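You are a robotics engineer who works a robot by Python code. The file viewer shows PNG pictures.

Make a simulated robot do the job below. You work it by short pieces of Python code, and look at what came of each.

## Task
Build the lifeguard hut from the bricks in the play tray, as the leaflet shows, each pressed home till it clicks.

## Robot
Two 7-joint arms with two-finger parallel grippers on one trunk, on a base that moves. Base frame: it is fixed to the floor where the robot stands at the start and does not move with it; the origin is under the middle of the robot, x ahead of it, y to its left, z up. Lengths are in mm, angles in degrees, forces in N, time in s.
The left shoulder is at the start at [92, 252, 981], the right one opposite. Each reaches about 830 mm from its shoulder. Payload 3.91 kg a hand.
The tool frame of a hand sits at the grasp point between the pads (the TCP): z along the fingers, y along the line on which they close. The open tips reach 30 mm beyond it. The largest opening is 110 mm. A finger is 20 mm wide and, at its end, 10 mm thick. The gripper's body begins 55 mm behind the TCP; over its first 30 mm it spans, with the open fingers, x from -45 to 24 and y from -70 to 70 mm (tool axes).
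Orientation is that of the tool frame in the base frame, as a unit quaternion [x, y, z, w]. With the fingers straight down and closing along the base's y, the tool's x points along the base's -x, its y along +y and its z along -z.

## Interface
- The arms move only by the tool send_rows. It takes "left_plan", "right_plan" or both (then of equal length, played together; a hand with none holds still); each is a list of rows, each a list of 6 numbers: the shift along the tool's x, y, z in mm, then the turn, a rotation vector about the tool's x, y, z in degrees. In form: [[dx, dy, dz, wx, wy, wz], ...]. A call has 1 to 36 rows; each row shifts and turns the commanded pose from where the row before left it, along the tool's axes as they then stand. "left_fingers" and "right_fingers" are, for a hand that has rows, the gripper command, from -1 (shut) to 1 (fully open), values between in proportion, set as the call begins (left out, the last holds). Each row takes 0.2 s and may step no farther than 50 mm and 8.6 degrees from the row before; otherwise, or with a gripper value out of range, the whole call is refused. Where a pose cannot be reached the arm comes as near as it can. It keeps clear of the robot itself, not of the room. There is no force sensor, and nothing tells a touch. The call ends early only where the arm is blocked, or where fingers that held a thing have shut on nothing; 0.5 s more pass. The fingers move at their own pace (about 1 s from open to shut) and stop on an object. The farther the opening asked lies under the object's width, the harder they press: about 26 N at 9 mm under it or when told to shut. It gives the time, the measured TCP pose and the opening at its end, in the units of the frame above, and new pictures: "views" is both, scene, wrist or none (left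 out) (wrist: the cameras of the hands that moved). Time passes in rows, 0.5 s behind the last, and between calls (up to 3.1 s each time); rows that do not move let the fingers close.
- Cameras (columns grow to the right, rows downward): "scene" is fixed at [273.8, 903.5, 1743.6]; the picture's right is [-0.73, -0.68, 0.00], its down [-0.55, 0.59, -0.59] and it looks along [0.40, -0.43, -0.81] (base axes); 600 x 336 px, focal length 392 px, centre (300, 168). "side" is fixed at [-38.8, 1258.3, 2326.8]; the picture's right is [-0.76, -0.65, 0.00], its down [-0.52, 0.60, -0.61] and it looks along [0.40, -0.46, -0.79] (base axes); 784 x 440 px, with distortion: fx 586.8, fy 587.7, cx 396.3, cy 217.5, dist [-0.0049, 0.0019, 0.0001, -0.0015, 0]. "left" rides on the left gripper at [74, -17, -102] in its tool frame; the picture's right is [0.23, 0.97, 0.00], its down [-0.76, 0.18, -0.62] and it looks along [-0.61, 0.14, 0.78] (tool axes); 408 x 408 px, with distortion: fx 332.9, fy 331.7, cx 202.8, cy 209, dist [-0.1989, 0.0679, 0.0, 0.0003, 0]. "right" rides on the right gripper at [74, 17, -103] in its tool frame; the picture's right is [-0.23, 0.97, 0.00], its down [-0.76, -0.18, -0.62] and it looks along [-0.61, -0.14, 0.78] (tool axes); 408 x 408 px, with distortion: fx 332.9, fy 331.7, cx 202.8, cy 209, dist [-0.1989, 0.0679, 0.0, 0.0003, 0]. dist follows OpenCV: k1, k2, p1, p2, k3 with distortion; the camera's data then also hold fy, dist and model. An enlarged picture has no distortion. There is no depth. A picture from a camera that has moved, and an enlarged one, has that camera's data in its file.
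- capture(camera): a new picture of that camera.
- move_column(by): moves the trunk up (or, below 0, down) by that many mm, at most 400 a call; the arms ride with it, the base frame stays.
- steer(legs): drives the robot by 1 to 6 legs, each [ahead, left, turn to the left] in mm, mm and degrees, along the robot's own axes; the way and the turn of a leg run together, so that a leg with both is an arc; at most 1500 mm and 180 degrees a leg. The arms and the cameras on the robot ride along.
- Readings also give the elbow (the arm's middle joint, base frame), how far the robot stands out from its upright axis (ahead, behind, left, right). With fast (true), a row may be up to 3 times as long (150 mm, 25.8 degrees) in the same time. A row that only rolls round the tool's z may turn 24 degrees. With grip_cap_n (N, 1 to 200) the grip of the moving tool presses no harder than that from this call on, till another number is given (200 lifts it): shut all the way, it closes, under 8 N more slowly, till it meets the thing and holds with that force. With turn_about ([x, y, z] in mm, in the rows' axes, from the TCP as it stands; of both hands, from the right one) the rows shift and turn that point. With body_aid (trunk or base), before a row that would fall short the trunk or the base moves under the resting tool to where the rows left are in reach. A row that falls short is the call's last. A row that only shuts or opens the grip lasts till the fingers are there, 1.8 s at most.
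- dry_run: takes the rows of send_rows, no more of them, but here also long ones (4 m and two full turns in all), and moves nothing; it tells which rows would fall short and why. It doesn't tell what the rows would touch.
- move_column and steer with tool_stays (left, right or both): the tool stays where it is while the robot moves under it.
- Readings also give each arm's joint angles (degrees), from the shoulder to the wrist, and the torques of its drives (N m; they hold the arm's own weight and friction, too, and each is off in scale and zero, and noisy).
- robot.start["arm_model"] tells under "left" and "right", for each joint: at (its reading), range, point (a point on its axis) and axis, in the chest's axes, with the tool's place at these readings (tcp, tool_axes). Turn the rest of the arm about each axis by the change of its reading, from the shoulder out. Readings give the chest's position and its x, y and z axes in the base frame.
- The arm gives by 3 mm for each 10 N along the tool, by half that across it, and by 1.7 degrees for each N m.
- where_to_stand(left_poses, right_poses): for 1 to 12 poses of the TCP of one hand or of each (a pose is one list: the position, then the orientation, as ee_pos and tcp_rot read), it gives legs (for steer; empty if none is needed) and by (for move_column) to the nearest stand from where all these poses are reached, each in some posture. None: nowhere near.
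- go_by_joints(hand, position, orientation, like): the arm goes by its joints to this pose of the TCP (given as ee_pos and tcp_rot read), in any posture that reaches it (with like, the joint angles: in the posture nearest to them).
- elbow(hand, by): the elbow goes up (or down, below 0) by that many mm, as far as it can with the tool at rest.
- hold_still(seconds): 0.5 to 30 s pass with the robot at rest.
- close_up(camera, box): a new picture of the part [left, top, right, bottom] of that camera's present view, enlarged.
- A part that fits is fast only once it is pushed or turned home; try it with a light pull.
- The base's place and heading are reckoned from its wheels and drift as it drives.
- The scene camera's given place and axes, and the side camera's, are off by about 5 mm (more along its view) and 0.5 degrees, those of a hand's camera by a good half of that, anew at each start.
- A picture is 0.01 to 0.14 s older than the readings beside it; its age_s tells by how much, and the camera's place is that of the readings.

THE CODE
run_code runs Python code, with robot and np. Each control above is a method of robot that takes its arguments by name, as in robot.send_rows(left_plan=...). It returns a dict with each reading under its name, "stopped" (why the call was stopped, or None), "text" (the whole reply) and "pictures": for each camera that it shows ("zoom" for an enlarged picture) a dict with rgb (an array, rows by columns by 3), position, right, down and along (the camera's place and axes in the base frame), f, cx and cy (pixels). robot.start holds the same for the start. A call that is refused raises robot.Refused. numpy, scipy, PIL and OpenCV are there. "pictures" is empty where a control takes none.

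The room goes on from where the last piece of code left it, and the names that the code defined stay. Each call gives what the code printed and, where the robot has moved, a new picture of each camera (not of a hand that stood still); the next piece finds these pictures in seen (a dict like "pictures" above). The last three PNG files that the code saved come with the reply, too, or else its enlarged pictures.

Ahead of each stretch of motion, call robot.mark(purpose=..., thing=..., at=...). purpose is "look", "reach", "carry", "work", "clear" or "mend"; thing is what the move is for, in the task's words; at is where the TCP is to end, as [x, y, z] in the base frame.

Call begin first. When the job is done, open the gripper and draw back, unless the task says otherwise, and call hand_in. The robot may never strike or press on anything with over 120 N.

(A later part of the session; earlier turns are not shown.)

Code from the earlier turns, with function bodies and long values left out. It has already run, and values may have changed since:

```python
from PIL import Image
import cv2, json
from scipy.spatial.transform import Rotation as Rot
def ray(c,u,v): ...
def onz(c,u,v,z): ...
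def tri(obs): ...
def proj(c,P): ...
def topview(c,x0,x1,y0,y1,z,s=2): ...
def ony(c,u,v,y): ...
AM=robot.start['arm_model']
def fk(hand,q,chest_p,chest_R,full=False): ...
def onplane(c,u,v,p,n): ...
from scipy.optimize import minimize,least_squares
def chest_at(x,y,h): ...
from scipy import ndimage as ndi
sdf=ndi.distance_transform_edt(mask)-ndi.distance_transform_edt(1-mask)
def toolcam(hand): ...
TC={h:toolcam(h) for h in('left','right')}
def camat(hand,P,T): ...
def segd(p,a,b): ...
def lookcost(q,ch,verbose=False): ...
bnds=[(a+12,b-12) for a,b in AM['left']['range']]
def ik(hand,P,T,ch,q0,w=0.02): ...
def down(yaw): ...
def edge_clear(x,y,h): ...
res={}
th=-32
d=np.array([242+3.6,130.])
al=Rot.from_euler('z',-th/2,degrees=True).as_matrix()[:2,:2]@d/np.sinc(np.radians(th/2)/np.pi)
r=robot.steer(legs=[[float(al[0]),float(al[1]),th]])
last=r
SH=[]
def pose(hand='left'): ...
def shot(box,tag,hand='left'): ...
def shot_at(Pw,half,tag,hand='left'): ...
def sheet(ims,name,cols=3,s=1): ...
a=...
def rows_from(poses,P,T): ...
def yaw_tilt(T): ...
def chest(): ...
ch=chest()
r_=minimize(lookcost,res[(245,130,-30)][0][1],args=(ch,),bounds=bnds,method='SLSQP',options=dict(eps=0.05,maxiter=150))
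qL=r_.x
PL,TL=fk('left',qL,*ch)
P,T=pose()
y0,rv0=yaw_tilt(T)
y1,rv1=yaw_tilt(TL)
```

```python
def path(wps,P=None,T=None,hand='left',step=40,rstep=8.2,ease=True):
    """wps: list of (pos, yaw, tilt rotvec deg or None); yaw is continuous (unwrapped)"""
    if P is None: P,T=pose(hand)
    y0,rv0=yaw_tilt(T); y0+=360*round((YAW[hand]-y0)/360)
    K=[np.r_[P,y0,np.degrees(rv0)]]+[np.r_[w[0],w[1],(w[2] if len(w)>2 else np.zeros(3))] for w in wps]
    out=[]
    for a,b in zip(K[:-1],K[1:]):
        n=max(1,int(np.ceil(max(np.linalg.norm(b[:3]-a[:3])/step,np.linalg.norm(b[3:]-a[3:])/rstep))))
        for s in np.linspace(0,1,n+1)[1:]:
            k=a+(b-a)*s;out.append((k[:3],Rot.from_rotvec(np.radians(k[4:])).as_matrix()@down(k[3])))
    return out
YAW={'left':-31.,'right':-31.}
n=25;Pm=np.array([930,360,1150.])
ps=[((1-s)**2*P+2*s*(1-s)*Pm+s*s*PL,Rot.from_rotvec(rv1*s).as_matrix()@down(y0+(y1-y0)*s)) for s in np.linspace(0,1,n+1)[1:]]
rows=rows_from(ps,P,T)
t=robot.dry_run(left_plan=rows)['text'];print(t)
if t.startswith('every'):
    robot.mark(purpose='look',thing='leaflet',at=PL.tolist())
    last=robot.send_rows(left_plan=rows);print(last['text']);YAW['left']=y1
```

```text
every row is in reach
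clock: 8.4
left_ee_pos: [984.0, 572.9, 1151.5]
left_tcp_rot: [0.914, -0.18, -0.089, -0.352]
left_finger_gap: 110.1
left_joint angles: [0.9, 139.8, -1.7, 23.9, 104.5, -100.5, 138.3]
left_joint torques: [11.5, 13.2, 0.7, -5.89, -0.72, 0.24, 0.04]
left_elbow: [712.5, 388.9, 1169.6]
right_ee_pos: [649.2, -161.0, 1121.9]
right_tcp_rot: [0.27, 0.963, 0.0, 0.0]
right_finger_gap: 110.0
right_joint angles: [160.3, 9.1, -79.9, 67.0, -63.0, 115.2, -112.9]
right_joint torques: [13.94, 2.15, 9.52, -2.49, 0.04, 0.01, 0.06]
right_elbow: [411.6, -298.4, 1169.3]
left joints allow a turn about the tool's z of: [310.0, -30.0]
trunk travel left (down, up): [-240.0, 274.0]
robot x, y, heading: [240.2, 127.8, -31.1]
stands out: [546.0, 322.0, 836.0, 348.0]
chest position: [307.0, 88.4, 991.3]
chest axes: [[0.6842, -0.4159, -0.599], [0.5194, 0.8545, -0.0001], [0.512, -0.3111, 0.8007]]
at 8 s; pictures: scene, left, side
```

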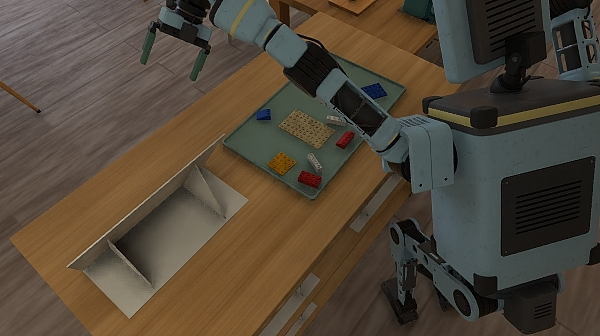

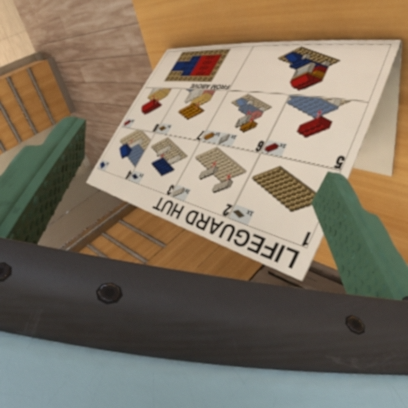

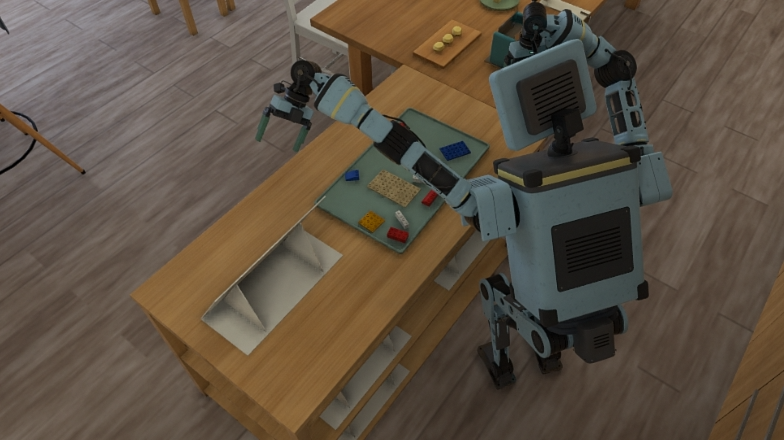

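```python
V2=seen['left']
cor=[(303,280),(86,182),(168,48),(402,39)] # TL,TR,BR,BL of the sheet
obj=np.array([[0,0,0],[420,0,0],[420,297,0],[0,297,0]],float)
def Kof(c): return np.array([[c['f'],0,c['cx']],[0,c.get('fy',c['f']),c['cy']],[0,0,1.]])
ok,rv,tv=cv2.solvePnP(obj,np.array(cor,float),Kof(V2),np.array(V2['dist']),flags=cv2.SOLVEPNP_IPPE)
M=np.stack([V2['right'],V2['down'],V2['along']],1);RB=M@cv2.Rodrigues(rv)[0];tB=M@tv[:,0]+V2['position']
print(obj@RB.T+tB, proj(V2,obj@RB.T+tB))
tiles=[]
poly=np.array(cor,np.int32)
for v in range(30,280,56):
    for u in range(80,400,56):
        u=min(u,340)
        if cv2.pointPolygonTest(poly,(u+34,v+34),True)>-30: tiles.append(shot([u,v,u+68,v+68],'leaf'))
print(len(tiles))
def mosaic(tiles,x0,y0,x1,y1,s):
    X,Y=np.meshgrid(np.arange(x0,x1,1/s),np.arange(y0,y1,1/s))
    W=np.stack([X.ravel(),Y.ravel(),0*X.ravel()],1)@RB.T+tB
    out=np.zeros(X.shape+(3,),np.uint8);best=np.zeros(X.shape)
    for c in tiles:
        uv=(proj(c,W)-0.5).astype(np.float32);u=uv[:,0].reshape(X.shape);v=uv[:,1].reshape(X.shape)
        w=np.minimum(np.minimum(u,407-u),np.minimum(v,407-v))
        im=cv2.remap(c['rgb'],u,v,cv2.INTER_CUBIC);m=w>best;out[m]=im[m];best[m]=w[m]
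    return out
Image.fromarray(mosaic(tiles,-5,-5,425,302,4)).save('leaf.png')
```

```text
[[ 803.5  583.7 1051. ]
 [ 764.1 1001.8 1045.8]
 [ 911.5 1012.5  788.2]
 [ 950.9  594.4  793.3]] [[301.4 280.9]
 [ 86.8 181.3]
 [167.4  48.7]
 [402.8  38.2]]
22
at 8 s; pictures: leaf.png
```

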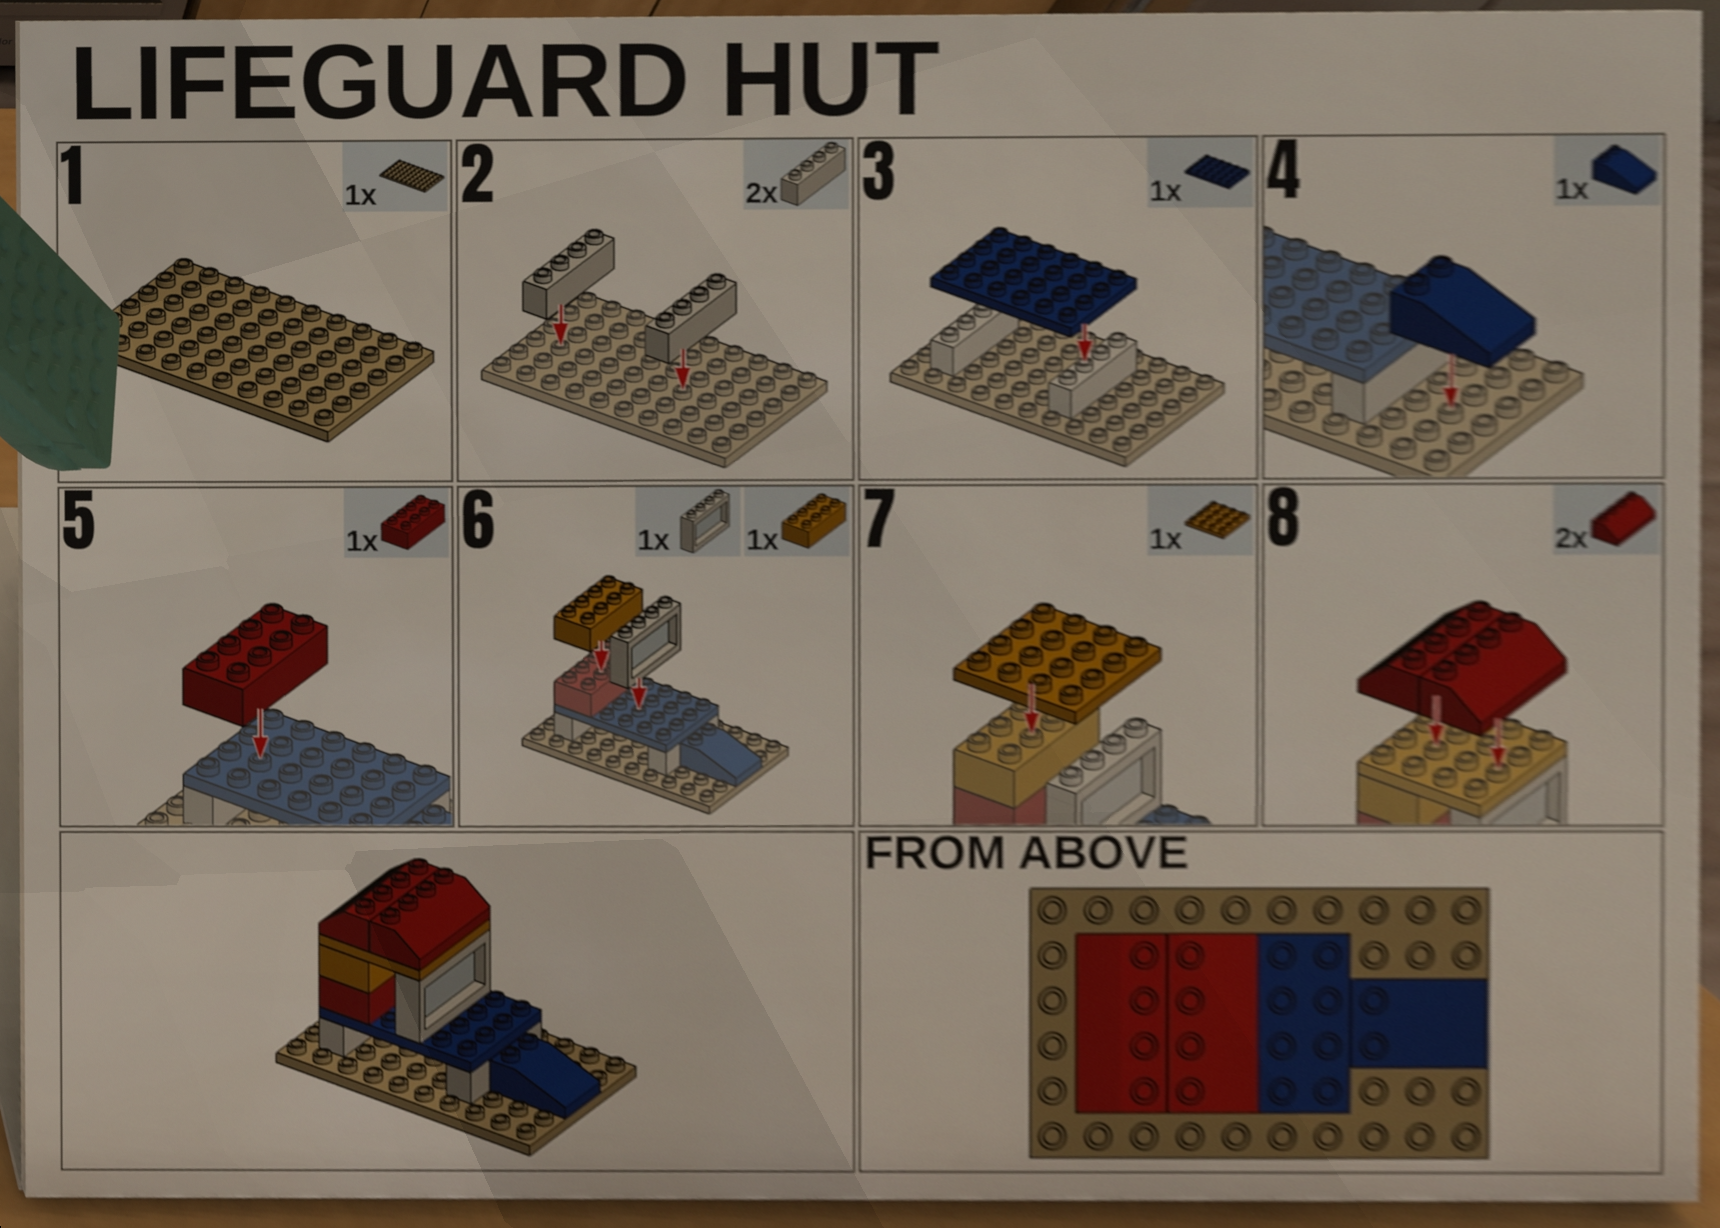

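```python
sheet([mosaic(tiles,114,34,214,121,7),mosaic(tiles,214,34,314,121,7),mosaic(tiles,114,121,214,208,7),mosaic(tiles,62,208,162,295,7)],'leaf2.png',cols=2)
np.set_printoptions(precision=2,suppress=True,linewidth=160)
PITCH=16.
def grid(nx,ny,xs=None):
    xs=range(nx) if xs is None else xs
    return np.array([[(i-(nx-1)/2)*PITCH,(j-(ny-1)/2)*PITCH,0] for i in xs for j in range(ny)],float)
def gray(c):
    if 'g' not in c:
        g=c['rgb'].astype(np.float32).max(2)*0.5+c['rgb'].astype(np.float32).mean(2)*0.5
        c['g']=cv2.GaussianBlur(g,(0,0),0.9)
    return c['g']
def camM(c):
    M=np.stack([c['right'],c['down'],c['along']],1);u,_,vt=np.linalg.svd(M);return u@vt
XC=np.zeros(6) # camera correction (cam frame): shift mm, rotvec deg
def ccam(c,X=None):
    X=XC if X is None else X
    M=camM(c);M2=M@Rot.from_rotvec(np.radians(X[3:6])).as_matrix()
    d={k:c[k] for k in ('f','cx','cy','fy','dist','rgb') if k in c}
    d.update(position=np.array(c['position'])+M@X[:3],right=M2[:,0],down=M2[:,1],along=M2[:,2]);return d
def pR(p): return Rot.from_rotvec(np.radians([p[4],p[5],0])).as_matrix()@Rot.from_euler('z',p[3],degrees=True).as_matrix()
def W(p,L): return np.array(L,float)@pR(p).T+p[:3]
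def samp(c,uv): return ndi.map_coordinates(gray(c),[uv[...,1]-0.5,uv[...,0]-0.5],order=1,mode='constant',cval=np.nan)
RI,RO=2.8,4.8
def find_studs(c,p,studs,search=3.0,minq=0.0):
    """centre of each stud's top ring, searched in the rectified plane; returns local xyz, pixel, radius, rms"""
    cc=ccam(c);out=[];an=np.linspace(0,2*np.pi,48,endpoint=False);U=np.stack([np.cos(an),np.sin(an),0*an],1)
    for s in studs:
        uv=proj(cc,W(p,s+U*(RI+0.8)))
        if uv.min()<1 or uv.max()>407: continue
        ctr=s.copy()
        if search>0.6:
            g=np.arange(-search,search+.01,0.3);O=np.array([[a,b,0] for a in g for b in g])
            def ring(r): return samp(c,proj(cc,W(p,(s+O[:,None]+U[None,::2]*r).reshape(-1,3)))).reshape(len(O),-1)
            a_,b_=ring(RI+0.5),ring(RI-0.5)
            sc=np.nan_to_num((a_-b_)/(a_+b_+5),nan=-0.1);sc=np.sign(sc)*np.sqrt(np.abs(sc))
            ctr=s+O[np.argmax(sc.mean(1))]
        rr=np.arange(RI-0.9,RI+0.9,0.04);ok=True
        for it in range(2):
            I=samp(c,proj(cc,W(p,(ctr+U[:,None]*rr[None,:,None]).reshape(-1,3)))).reshape(48,-1)
            if np.isnan(I).mean()>0.1: ok=False;break
            G=ndi.gaussian_filter1d(np.nan_to_num(np.gradient(I,axis=1)),2,axis=1);k=G.argmax(1);r=rr[k];w=np.clip(G.max(1),0,None);w=np.minimum(w/(np.median(w)+1e-6),1)
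            A=np.c_[U[:,:2],np.ones(48)];ww=w.copy()
            for _ in range(6):
                x=np.linalg.lstsq(A*ww[:,None],r*ww,rcond=None)[0];e=r-A@x;ww=w/(1+(e/0.1)**2)
            ctr=ctr+[x[0],x[1],0]
        if not ok: continue
        good=np.mean(np.abs(e)<0.15)
        if good>0.7: out.append(dict(s=s,uv=proj(cc,W(p,ctr))[0],r=x[2],good=good,off=ctr-s,c=c))
    return out
def fit_pose(obs,p0,free=(0,1,2,3),X=None,verbose=True,tag=''):
    free=list(free);cams={id(o['c']):ccam(o['c'],X) for o in obs}
    def f(x):
        p=p0.copy();p[free]=x
        return np.concatenate([(proj(cams[id(o['c'])],W(p,o['s']))[0]-o['uv'])*np.linalg.norm(W(p0,o['s'])-o['c']['position'])/o['c']['f'] for o in obs])
    r=least_squares(f,p0[free]);r=least_squares(f,r.x,loss='soft_l1',f_scale=0.08);p=p0.copy();p[free]=r.x
    if verbose: print(tag,'n',len(obs),'pose',p,'rms mm',round(float(np.sqrt(np.mean(r.fun**2))),3),'r',round(float(np.median([o['r'] for o in obs])),2))
    return p
def init2(c,uv1,uv2,s1,s2,z):
    a,b=onz(ccam(c),*uv1,z),onz(ccam(c),*uv2,z);s1=np.array(s1,float);s2=np.array(s2,float)
    yaw=np.degrees(np.arctan2(*(b-a)[1::-1])-np.arctan2(*(s2-s1)[1::-1]));yaw=(yaw+180)%360-180
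    p=np.array([0,0,0,yaw,0,0.]);p[:3]=(a+b)/2-W(p,np.r_[(s1+s2)/2,0]);return p
def track(cs,p,studs,free=(0,1,2,3),search=3,tag=''):
    for sr in (search,0):
        obs=[o for c in cs for o in find_studs(c,p,studs,sr)]
        if len(obs)<2: print(tag,'too few studs',len(obs));return p,obs
        p=fit_pose(obs,p,free,verbose=(sr==0),tag=tag)
    return p,obs
def overlay(c,items):
    im=c['rgb'].copy();cc=ccam(c);an=np.linspace(0,2*np.pi,24);U=np.stack([np.cos(an),np.sin(an),0*an],1)
    for p,studs,box in items:
        for s in studs:
            for u in proj(cc,W(p,s+U*RO))-0.5:
                if 0<=u[0]<407 and 0<=u[1]<407: im[int(round(u[1])),int(round(u[0]))]=(0,255,0)
        if box is not None:
            hx,hy,z0,z1=box;C=np.array([[x,y,z] for z in(z0,z1) for x,y in[(-hx,-hy),(hx,-hy),(hx,hy),(-hx,hy)]]);uv=(proj(cc,W(p,C))-0.5)*16
            for i,j in [(0,1),(1,2),(2,3),(3,0),(4,5),(5,6),(6,7),(7,4),(0,4),(1,5),(2,6),(3,7)]: cv2.line(im,tuple(uv[i].astype(int).tolist()),tuple(uv[j].astype(int).tolist()),(0,255,255),1,cv2.LINE_AA,4)
    return im
BASE=grid(10,6)
pb=init2(SH[0],(75,135),(317,333),(-72,-40),(72,40),798);print(pb)
pb,ob1=track([SH[0]],pb,BASE,tag='base');fit_pose(ob1,pb,range(6))
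PP={}
PP['win'],_=track([SH[1]],init2(SH[1],(122,315),(245,127),(0,-24),(0,24),830),grid(1,4),tag='win')
PP['wA'],_=track([SH[2]],init2(SH[2],(110,145),(303,326),(0,-24),(0,24),811),grid(1,4),tag='wA')
PP['yb'],_=track([SH[3]],init2(SH[3],(87,163),(242,348),(-8,-24),(-8,24),811),grid(2,4),tag='yb')
```

```text
[823.63 277.49 798.     6.53   0.     0.  ]
base n 56 pose [822.95 277.23 801.25   6.74   0.     0.  ] rms mm 0.05 r 2.76
 n 56 pose [823.04 277.25 801.     6.73  -0.03  -0.17] rms mm 0.043 r 2.76
win n 4 pose [708.27 129.69 832.97  28.02   0.     0.  ] rms mm 0.013 r 2.93
wA n 4 pose [771.49 188.16 813.78 -61.22   0.     0.  ] rms mm 0.013 r 2.92
yb n 4 pose [808.99  85.97 813.74 -77.42   0.     0.  ] rms mm 0.017 r 2.91
at 8 s; pictures: leaf2.png
```

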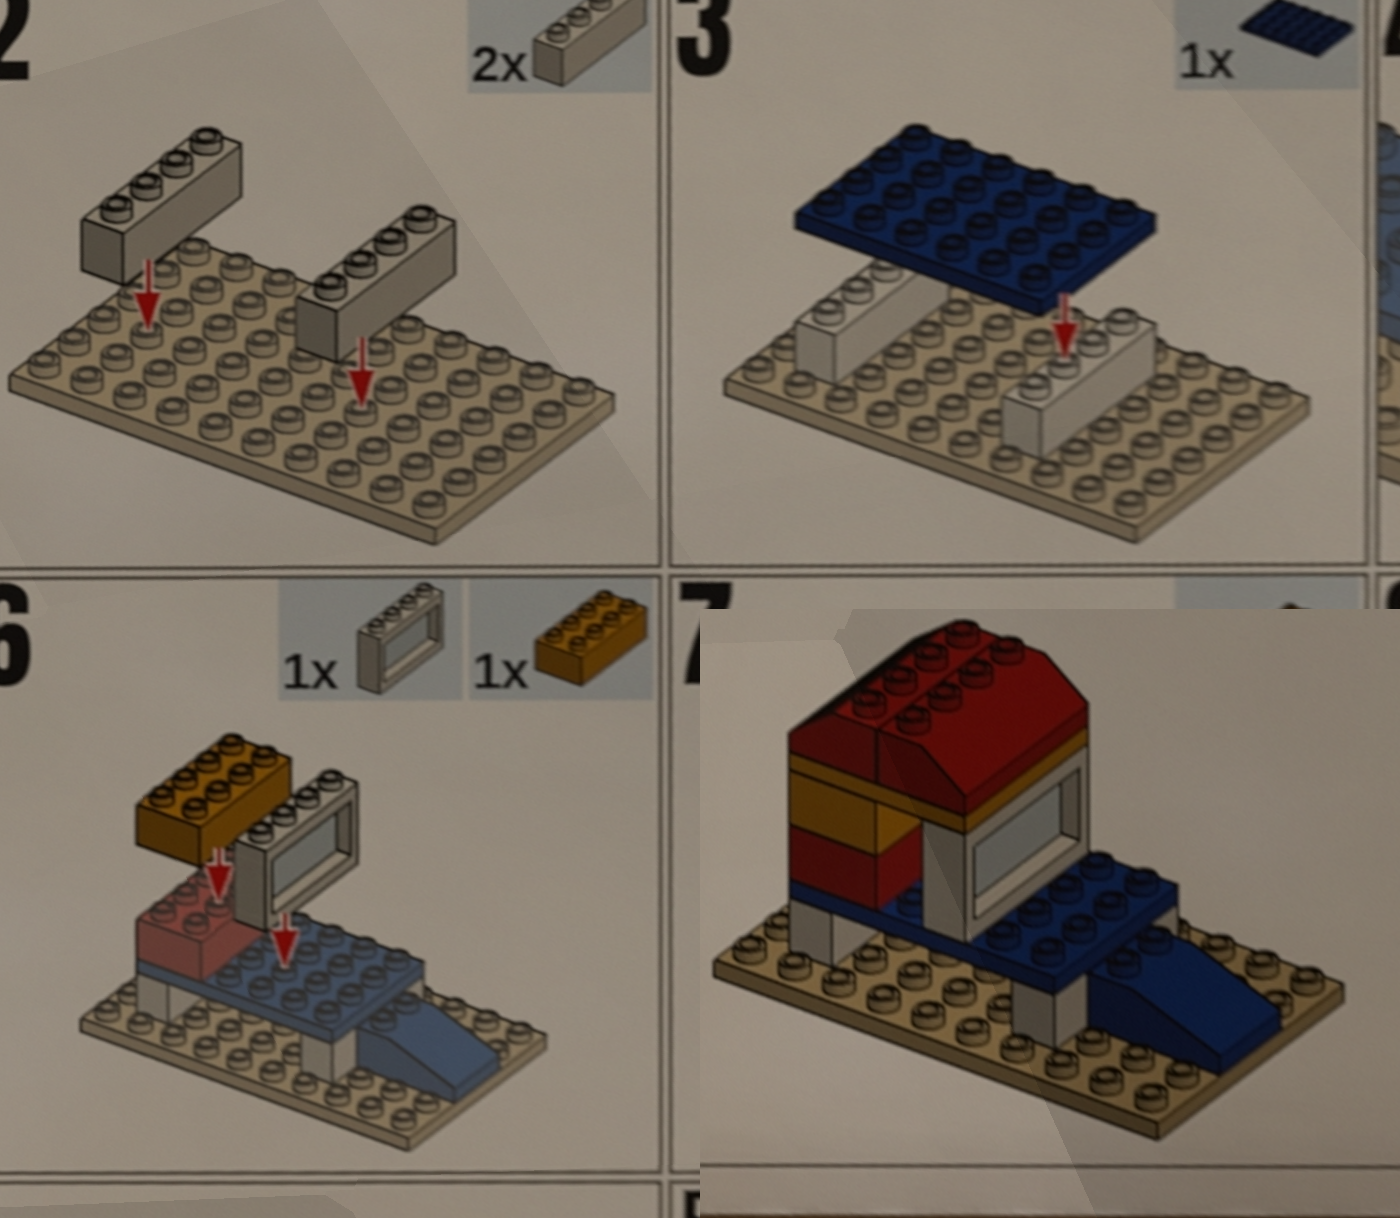

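```python
RI=2.9
SHt=4.0
o=[overlay(SH[1],[(PP['win'],grid(1,4),(8,32,-SHt,-SHt-38.4))]),overlay(SH[2],[(PP['wA'],grid(1,4),(8,32,-SHt,-SHt-19.2))]),overlay(SH[3],[(PP['yb'],grid(2,4),(16,32,-SHt,-SHt-19.2))])]
sheet(o,'o.png',s=1.3)
f1=shot([0,110,136,246],'fingerA');f2=shot([272,164,408,300],'fingerB');f3=shot([35,105,103,173],'fingerA');f4=shot([298,160,366,228],'fingerB')
sheet([f1,f2,f3,f4],'f.png',cols=2,s=1.5)
g=robot.close_up(camera='scene',box=[125,0,245,90])['pictures']['zoom']
g2=robot.close_up(camera='side',box=[240,55,340,155])['pictures']['zoom']
sheet([g,g2],'g.png')
```

```text
at 8 s; pictures: o.png, f.png, g.png
```

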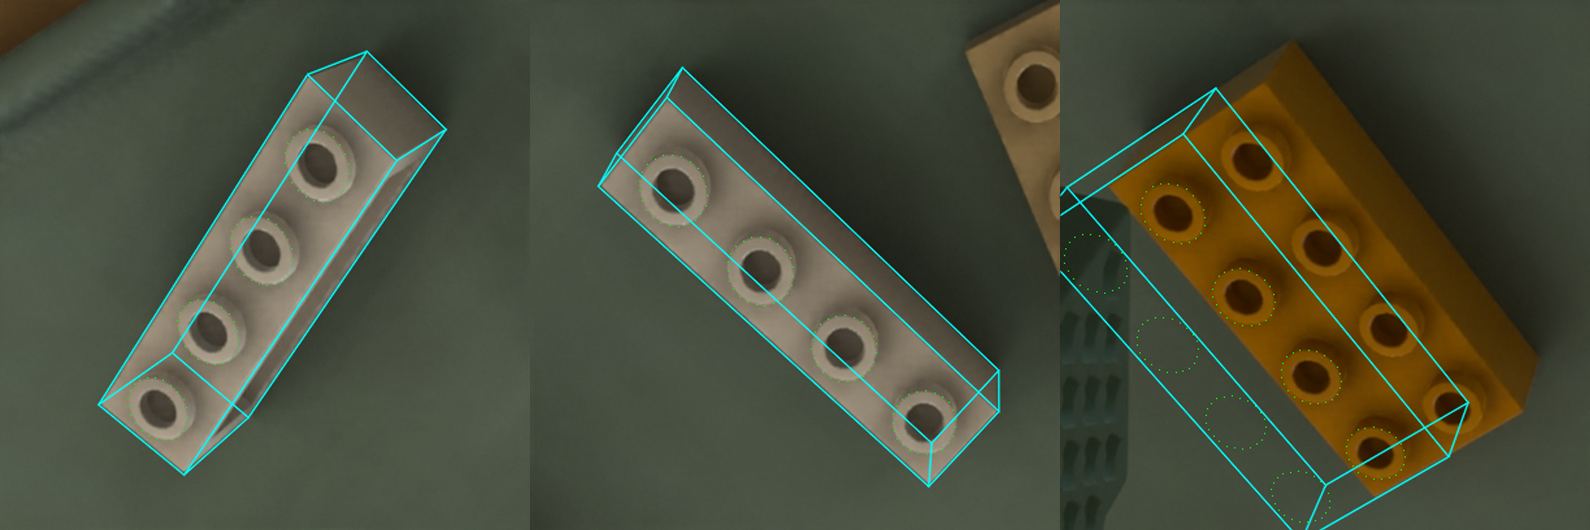

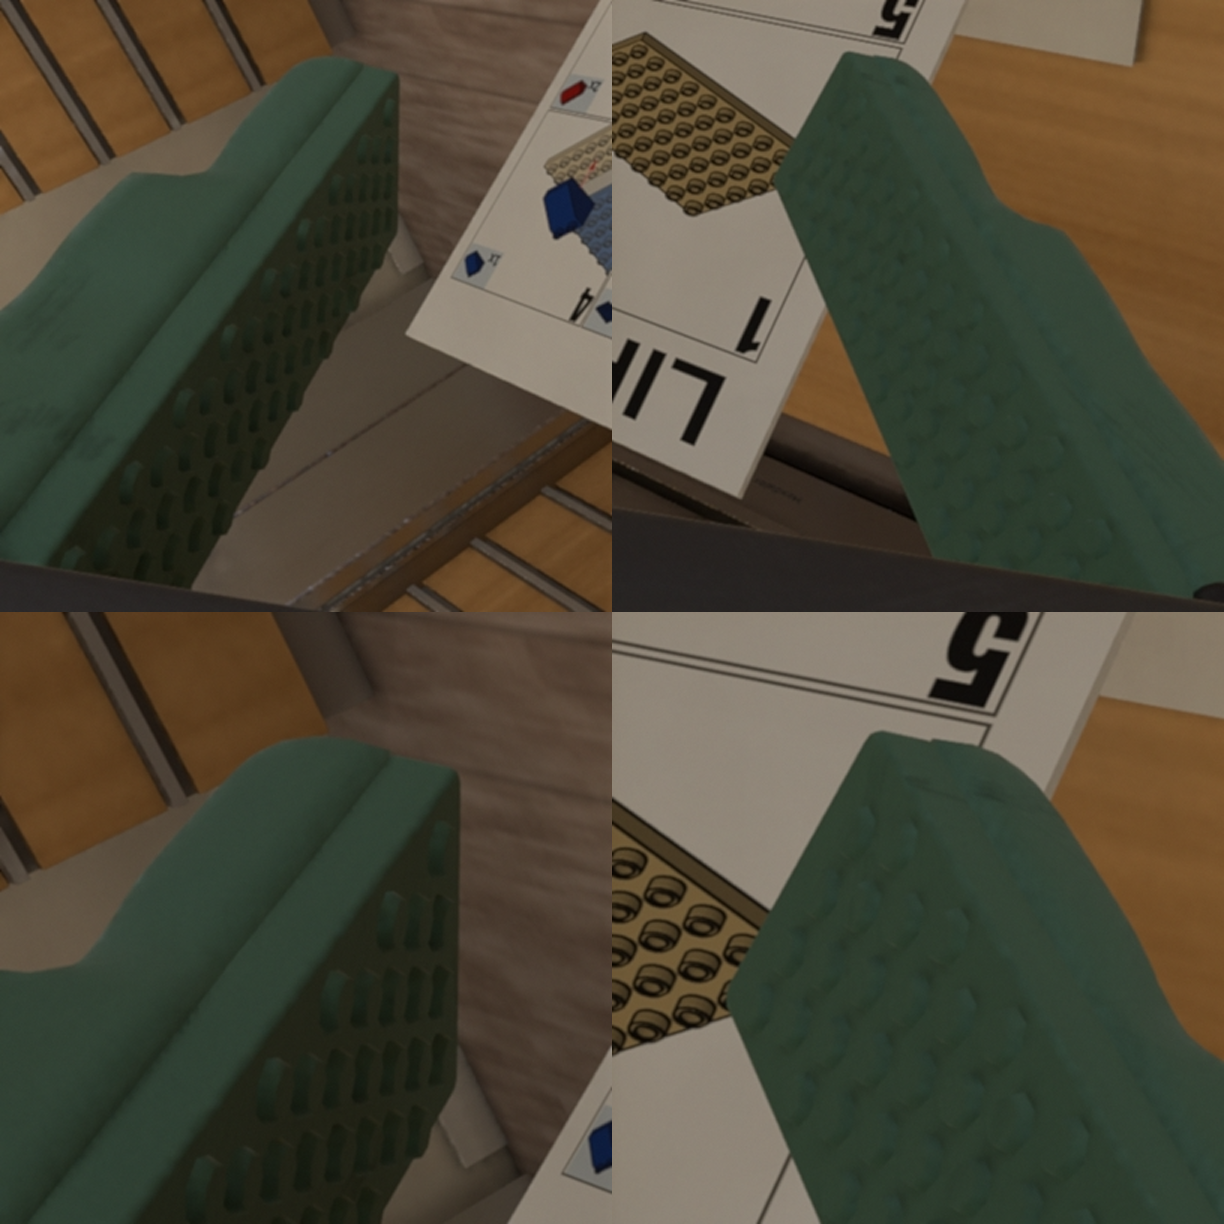

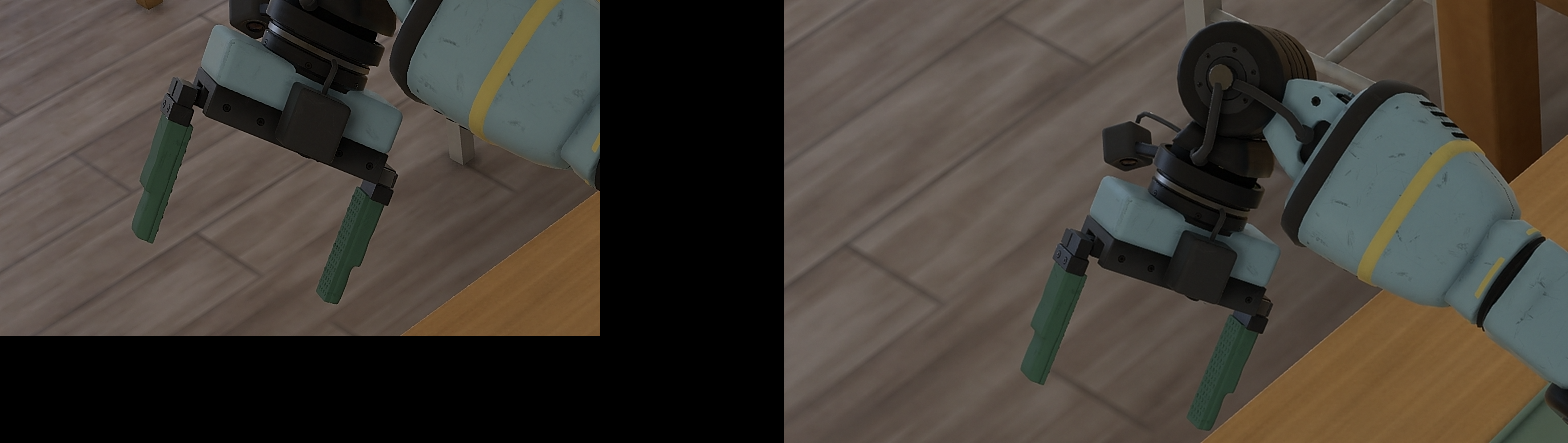

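```python
PP['yb'],_=track([SH[3]],init2(SH[3],(87,163),(242,348),(8,-24),(8,24),813.7),grid(2,4),tag='yb')
FO=[(f3,(306.3,106.5),(10,-55,30)),(f3,(304,318.7),(-10,-55,30)),(f4,(174.7,78.5),(10,55,30)),(f4,(76.2,255.3),(-10,55,30))]
def fres(X):
    return np.concatenate([proj(ccam(c,X),c['P']+c['T']@np.array(L))[0]-uv for c,uv,L in FO])
print(fres(np.zeros(6)))
r_=least_squares(lambda x:fres(np.r_[x,0,0,0]),np.zeros(3));print(r_.x,'tool',TC['left'][1]@r_.x,r_.fun)
for c,uv,L in FO:
    print(c['T'].T@(onplane(c,*uv,c['P']+c['T']@np.array(L),c['T'][:,1])-c['P']))
def edge_pts(c,p,A,B,rng=6,n=14):
    cc=ccam(c);uv=proj(cc,W(p,[A,B]));t=uv[1]-uv[0];t/=np.linalg.norm(t);nn=np.array([-t[1],t[0]]);out=[]
    o=np.arange(-rng,rng+.01,0.2)
    for s in np.linspace(0.12,0.88,n):
        m=uv[0]+(uv[1]-uv[0])*s
        I=np.mean([samp(c,m+t*k+o[:,None]*nn) for k in(-2,-1,0,1,2)],0)
        if np.isnan(I).any(): continue
        G=np.abs(ndi.gaussian_filter1d(np.gradient(I),3));out.append(m+o[G.argmax()]*nn)
    return np.array(out)
def line_res(c,p,A,B,pts,X=None):
    uv=proj(ccam(c,X),W(p,[A,B]));t=uv[1]-uv[0];t/=np.linalg.norm(t);return (pts-uv[0])@np.array([-t[1],t[0]])
E=[]
def top_edges(hx,hy,z): C=[(-hx,-hy,z),(hx,-hy,z),(hx,hy,z),(-hx,hy,z)];return [(C[i],C[(i+1)%4]) for i in range(4)]
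for c,k,hx in [(SH[1],'win',8),(SH[2],'wA',8),(SH[3],'yb',16)]:
    E.append((c,k,hx,[edge_pts(c,PP[k],*e,rng=3) for e in top_edges(hx-.1,31.9,-3.6)]))
r_=least_squares(lambda x:np.concatenate([line_res(c,PP[k],*e,pt) for c,k,hx,pts in E for e,pt in zip(top_edges(hx-x[0],32-x[1],-x[2]),pts)]),[0.1,0.1,3.6],loss='soft_l1',f_scale=0.3);print('gap x,y, stud h',r_.x,np.std(r_.fun))
```

```text
yb n 8 pose [805.46 101.61 813.81 -77.4    0.     0.  ] rms mm 0.018 r 2.92
[-13.1  -70.53 -11.04 -59.15 -25.19 -76.57 -26.67 -63.93]
[-1.62 -5.97  1.71] tool [ 3.12 -2.41  5.06] [-0.37 -0.71  0.63  7.5   2.09 -7.99 -2.49  1.51]
[  2.41 -55.    33.79]
[-17.92 -55.    33.46]
[ 8.31 55.   20.54]
[-10.12  55.    20.61]
gap x,y, stud h [0.18 0.23 4.23] 0.8870661808012384
at 8 s; pictures: none, as the robot has not moved
```

```python
def TT(yaw,tilt=(0,0,0)): return Rot.from_rotvec(np.radians(tilt)).as_matrix()@down(yaw)
def vis(P,yaw,tilt,pts):
    c=camat('left',np.array(P,float),TT(yaw,tilt));uv=proj(c,pts)
    return ndi.map_coordinates(sdf,[uv[:,1]+400,uv[:,0]+400],order=1,mode='nearest')
bw=W(pb,BASE);oth=np.array([[712,362,813],[678,422,813],[780,438,801],[965,325,813],[695,225,813]])
for cand in [((860,400,1120),150,(28,2,0)),((870,380,1110),150,(25,2,0)),((880,380,1110),150,(22,2,0)),((880,380,1080),152,(24,0,0)),((790,330,980),105,(0,0,0)),((780,310,980),100,(0,0,0)),((800,310,970),110,(0,0,0))]:
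    print(cand,(vis(*cand,bw)>5).sum(),vis(*cand,oth))
```

```text
((860, 400, 1120), 150, (28, 2, 0)) 0 [  33.74   25.13   73.06 -231.04  -93.29]
((870, 380, 1110), 150, (25, 2, 0)) 14 [  39.2    30.44   86.84 -142.13  -54.89]
((880, 380, 1110), 150, (22, 2, 0)) 24 [  29.9    36.67   96.15 -110.12  -38.14]
((880, 380, 1080), 152, (24, 0, 0)) 19 [  5.33  26.66  81.08 -92.21 -46.04]
((790, 330, 980), 105, (0, 0, 0)) 24 [ 72.69  57.89  76.11 -38.67  21.85]
((780, 310, 980), 100, (0, 0, 0)) 34 [ 80.69  63.08  73.35 -27.37  23.63]
((800, 310, 970), 110, (0, 0, 0)) 40 [ 68.52  43.43  68.26 -22.37  38.54]
at 8 s; pictures: none, as the robot has not moved
```

```python
def fcmd(gap): return float(np.clip(gap/55-1,-1,1))
def brief(hand='left'):
    P,T=pose(hand);y,rv=yaw_tilt(T)
    print('t',last['clock'],'P',P,'yaw %.2f'%y,'tilt',np.degrees(rv[:2]),'gap',last[hand+'_finger_gap'],'q',last[hand+'_joint angles'],'elbow',last[hand+'_elbow'],'STOPPED '+str(last['stopped']) if last['stopped'] else '')
def go(wps,gap=None,hand='left',step=40,rstep=8.2,**kw):
    global last
    P,T=pose(hand);rows=rows_from(path(wps,hand=hand,step=step,rstep=rstep),P,T)
    a={hand+'_plan':rows}
    if gap is not None: a[hand+'_fingers']=fcmd(gap)
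    last=robot.send_rows(**a,**kw);YAW[hand]=wps[-1][1];brief(hand)
cand=((890,310,1090),148,(20,0,0))
print((vis(*cand,bw)>5).sum())
robot.mark(purpose='reach',thing='white 1x4 brick',at=[712,362,828])
go([((950,430,1135),154,(31,1,0)),cand])
m1=[shot_at(W(pb,[x,0,0]),62,'base1') for x in(-45,45)]
m1b=[shot_at(p,45,'o') for p in oth[:3]]
sheet(m1+m1b,'s.png')
for c in m1: track([c],pb,BASE,free=range(6),search=7,tag='base')
```

```text
58
t 10.3 P [ 913.8  357.6 1110.2] yaw 150.48 tilt [24.27  0.53] gap 110.1 q [21.6, 146.8, 4.8, 71.7, 124.5, -103.1, 172.6] elbow [633.0, 394.9, 1242.4] 
base n 17 pose [830.69 274.94 801.98   6.82  -0.16   0.43] rms mm 0.021 r 2.86
base n 23 pose [830.85 274.93 802.32   6.8   -0.03   0.34] rms mm 0.027 r 2.86
at 10 s; pictures: scene, left, side, s.png
```

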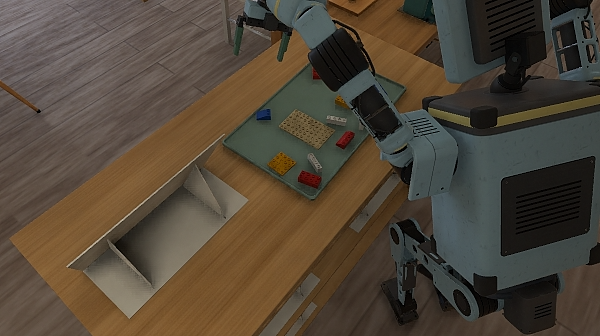

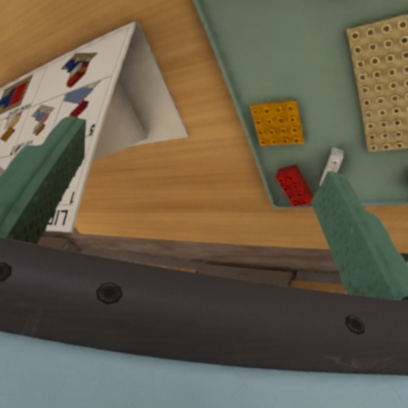

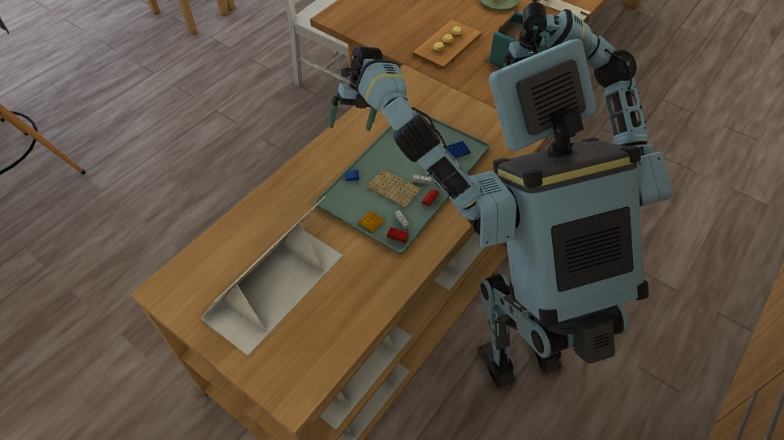

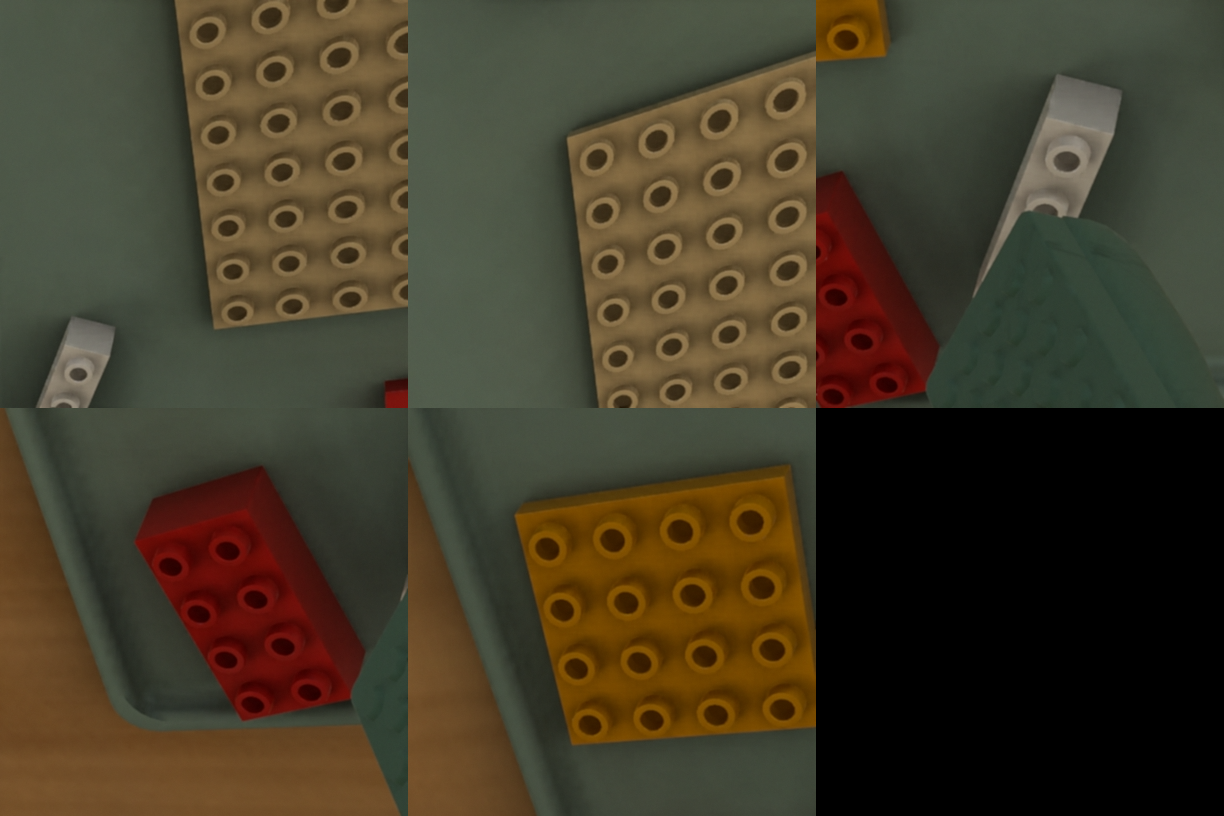

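```python
print(last['text'])
ch=chest()
def swivel_pts(P,T,ch):
    sh=fk('left',AM['left']['at'],*ch,True)[2][1];w=P-190*T[:,2];d=w-sh;L=np.linalg.norm(d);u=d/L
    a=(334.2**2-308.6**2+L*L)/(2*L);rr=np.sqrt(max(334.2**2-a*a,0));lf=np.cross([0,0,1],u);lf/=np.linalg.norm(lf);up=np.cross(u,lf)
    return lambda s: sh+a*u+rr*(np.cos(np.radians(s))*lf+np.sin(np.radians(s))*up)
def iksw(P,T,s,ch,q0):
    e=swivel_pts(P,T,ch)(s)
    def f(q):
        p,t,pts,_=fk('left',q,*ch,True);return np.r_[p-P,300*Rot.from_matrix(t@T.T).as_rotvec(),0.3*(pts[3]-e)]
    r=least_squares(f,q0);return r.x,r.cost
q0=np.array([26.8,122,38,113,129,-98,40.])
TG=dict(wB=((715,362,828),70),wA=((775,186,828),-61),place1=((771,270,835),7),place_top=((790,272,905),7),ramp=((880,283,835),7),bp=((775,0,822),64),bs=((965,325,828),48),rb=((680,422,828),-71),rb2=((680,422,828),109),win=((712,128,835),28),yb=((809,100,828),-77),yp=((783,438,822),91),yp2=((783,438,822),-89),rs1=((695,225,828),6),rs2=((985,50,828),42))
for k,(P_,y_) in TG.items():
    print(k)
    for s in (10,30,50):
        q,e=iksw(np.array(P_,float),down(y_),s,ch,q0+[0,0,0,0,0,0,y_+31]);print('   ',s,np.round(q),round(e,1),np.round(swivel_pts(np.array(P_,float),down(y_),ch)(s)))
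```

```text
clock: 10.3
left_ee_pos: [913.8, 357.6, 1110.2]
left_tcp_rot: [0.945, -0.249, -0.058, -0.202]
left_finger_gap: 110.1
left_joint angles: [21.6, 146.8, 4.8, 71.7, 124.5, -103.1, 172.6]
left_joint torques: [9.66, 11.42, 4.18, -6.56, -0.26, -0.24, -0.07]
left_elbow: [633.0, 394.9, 1242.4]
left hand out of reach, approached as far as the arm can: row 7 (row 7: joint 2, 7 at its end (1 is at the shoulder); short by 23.0 mm and 2.0 degrees)
right_ee_pos: [648.7, -161.0, 1122.0]
right_tcp_rot: [0.27, 0.963, 0.0, 0.0]
right_finger_gap: 110.0
right_joint angles: [160.2, 9.1, -79.9, 67.1, -63.0, 115.2, -112.8]
right_joint torques: [14.38, 2.18, 9.66, -2.55, 0.02, 0.0, 0.04]
right_elbow: [411.6, -298.4, 1169.3]
left joints allow a turn about the tool's z of: [350.0, 0.0]
trunk travel left (down, up): [-240.0, 274.0]
robot x, y, heading: [240.1, 127.8, -31.1]
stands out: [577.0, 322.0, 619.0, 348.0]
chest position: [306.5, 88.4, 991.7]
chest axes: [[0.6846, -0.4161, -0.5985], [0.5194, 0.8545, 0.0001], [0.5114, -0.3109, 0.8012]]
wB
    10 [ 96. 115. -58. 140. 100. -83. 130.] 0.0 [ 535.  610. 1053.]
    30 [ 68. 127. -43. 140. 107. -64. 125.] 0.0 [ 531.  574. 1146.]
    50 [ 51. 140. -39. 140. 117. -46. 116.] 0.0 [ 536.  509. 1222.]
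wA
    10 [-18. 111.  57. 126. 100. -83.  23.] 0.0 [ 716.  487. 1048.]
    30 [  6. 124.  25. 126. 109. -66.  19.] 0.0 [ 696.  460. 1136.]
    50 [ 14. 141.   9. 126. 122. -49.   9.] 0.0 [ 669.  405. 1208.]
place1
    10 [ 31. 103.   8. 130. 101. -84.  80.] 0.0 [ 651.  553. 1053.]
    30 [ 33. 120.  -4. 130. 110. -66.  74.] 0.0 [ 636.  521. 1143.]
    50 [ 30. 137. -11. 130. 122. -49.  65.] 0.0 [ 621.  460. 1216.]
place_top
    10 [ 33. 108.  15. 123. 111. -89.  74.] 0.0 [ 645.  545. 1088.]
    30 [ 38. 125.   0. 123. 121. -73.  66.] 0.0 [ 615.  515. 1171.]
    50 [ 36. 142.  -9. 123. 134. -58.  54.] 0.0 [ 589.  457. 1238.]
ramp
    10 [ -2. 105.  38. 107. 101. -85.  64.] 0.0 [ 687.  523. 1045.]
    30 [ 15. 119.  10. 107. 113. -69.  59.] 0.0 [ 678.  495. 1123.]
    50 [ 16. 134.  -4. 107. 129. -55.  49.] 0.0 [ 670.  442. 1186.]
bp
    10 [-40. 142.  79. 105.  99. -84. 160.] 0.0 [ 780.  307. 1038.]
    30 [-23. 148.  56. 105. 112. -69. 156.] 0.0 [ 757.  291. 1114.]
    50 [-11. 159.  37. 105. 128. -54. 147.] 0.0 [ 719.  255. 1176.]
bs
    10 [-21. 108.  54.  84. 100. -86.  88.] 0.0 [ 711.  499. 1033.]
    30 [ -1. 119.  20.  84. 115. -73.  84.] 0.0 [ 707.  476. 1095.]
    50 [  3. 131.   1.  84. 133. -62.  75.] 0.0 [ 706.  433. 1146.]
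rb
    10 [-73.  51. 109. 142. 101. -82. -25.] 0.0 [ 447.  621. 1053.]
    30 [-98.  43. 119. 142. 107. -63. -30.] 0.0 [ 452.  584. 1148.]
    50 [ 62. 146. -56. 142. 117. -45. -38.] 0.0 [ 474.  522. 1224.]
rb2
    10 [-73.  51. 109. 142. 101. -82. 155.] 0.0 [ 447.  621. 1053.]
    30 [-98.  43. 119. 142. 107. -63. 150.] 0.0 [ 452.  584. 1148.]
    50 [ 62. 146. -56. 142. 117. -45. 142.] 0.0 [ 474.  522. 1224.]
win
    10 [-28. 121.  71. 133. 101. -83. 130.] 0.0 [ 746.  433. 1054.]
    30 [ -3. 131.  41. 133. 109. -65. 125.] 0.0 [ 717.  412. 1145.]
    50 [  9. 146.  23. 133. 121. -48. 115.] 0.0 [ 674.  366. 1218.]
yb
    10 [-34. 126.  72. 112. 100. -84.   9.] 0.0 [ 761.  404. 1043.]
    30 [-13. 134.  44. 112. 111. -68.   5.] 0.0 [ 740.  382. 1124.]
    50 [ -1. 147.  24. 112. 127. -53.  -5.] 0.0 [ 708.  336. 1189.]
yp
    10 [-81.  65. 114. 122.  99. -83. 131.] 0.0 [ 531.  614. 1044.]
    30 [ 70. 124. -51. 122. 109. -66. 127.] 0.0 [ 537.  582. 1130.]
    50 [ 50. 135. -46. 122. 122. -49. 118.] 0.0 [ 554.  525. 1200.]
yp2
    10 [-81.  65. 114. 122.  99. -83. -49.] 0.0 [ 531.  614. 1044.]
    30 [ 70. 124. -51. 122. 109. -66. -53.] 0.0 [ 537.  582. 1130.]
    50 [ 50. 135. -46. 122. 122. -49. -62.] 0.0 [ 554.  525. 1200.]
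rs1
    10 [  7. 104.  34. 144. 101. -82.  98.] 0.0 [ 676.  531. 1054.]
    30 [ 25. 122.  10. 144. 106. -63.  93.] 0.0 [ 653.  501. 1149.]
    50 [ 27. 140.  -0. 144. 116. -45.  85.] 0.0 [ 624.  442. 1226.]
rs2
    10 [-44. 146.  78.  58. 100. -88.  96.] 0.0 [ 782.  283. 1022.]
    30 [-34. 150.  54.  58. 118. -79.  93.] 0.0 [ 773.  270. 1064.]
    50 [-26. 157.  33.  58. 137. -71.  87.] 0.0 [ 759.  245. 1098.]
at 10 s; pictures: none, as the robot has not moved
```

```python
def dry(wps,hand='left',**kw):
    P,T=pose(hand);t=robot.dry_run(**{hand+'_plan':rows_from(path(wps,hand=hand,**kw),P,T)})['text'];print('dry:',t);return t.startswith('every')
def brief(hand='left'):
    P,T=pose(hand);y,rv=yaw_tilt(T)
    print('t',last['clock'],'P',P,'yaw %.2f'%y,'tilt',np.degrees(rv[:2]),'gap',last[hand+'_finger_gap'],'q',last[hand+'_joint angles'],'elbow',last[hand+'_elbow'],'STOPPED '+str(last['stopped']) if last['stopped'] else '')
    for l in last['text'].split('\n'):
        if not l.startswith(('clock','left_','right_','trunk travel','robot x','stands','chest','left joints allow','right joints allow')): print('  !!',l)
w=((795,325,985),105,(0,0,0))
if dry([w,((715,362,880),70),((715,362,828),70)]):
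    go([w],gap=80)
    m2=[shot_at(W(pb,[x,10,0]),50,'base2') for x in(-45,30)]
    m2b=[shot_at(p,45,'o') for p in oth[[0,1,2,4]]]
    P,T=pose()
    fa=shot_at(P+T@[0,-40,27],16,'fA');fb=shot_at(P+T@[0,40,27],16,'fB')
    sheet(m2+m2b+[fa,fb],'s.png',cols=4)
    for c in m2: track([c],pb+[4,-1,0,0,0,0],BASE,free=range(6),search=6,tag='base')
```

```text
dry: every row is in reach
t 12.9 P [794.3 328.3 983.7] yaw 105.11 tilt [0. 0.] gap 79.9 q [53.7, 119.7, -2.2, 115.0, 122.6, -92.1, 156.9] elbow [584.3, 556.6, 1147.3] 
base n 15 pose [830.54 278.73 800.97   6.61   0.65   0.27] rms mm 0.02 r 2.87
base n 12 pose [830.55 278.76 800.84   6.68   0.6    0.34] rms mm 0.019 r 2.89
at 13 s; pictures: scene, left, side, s.png
```

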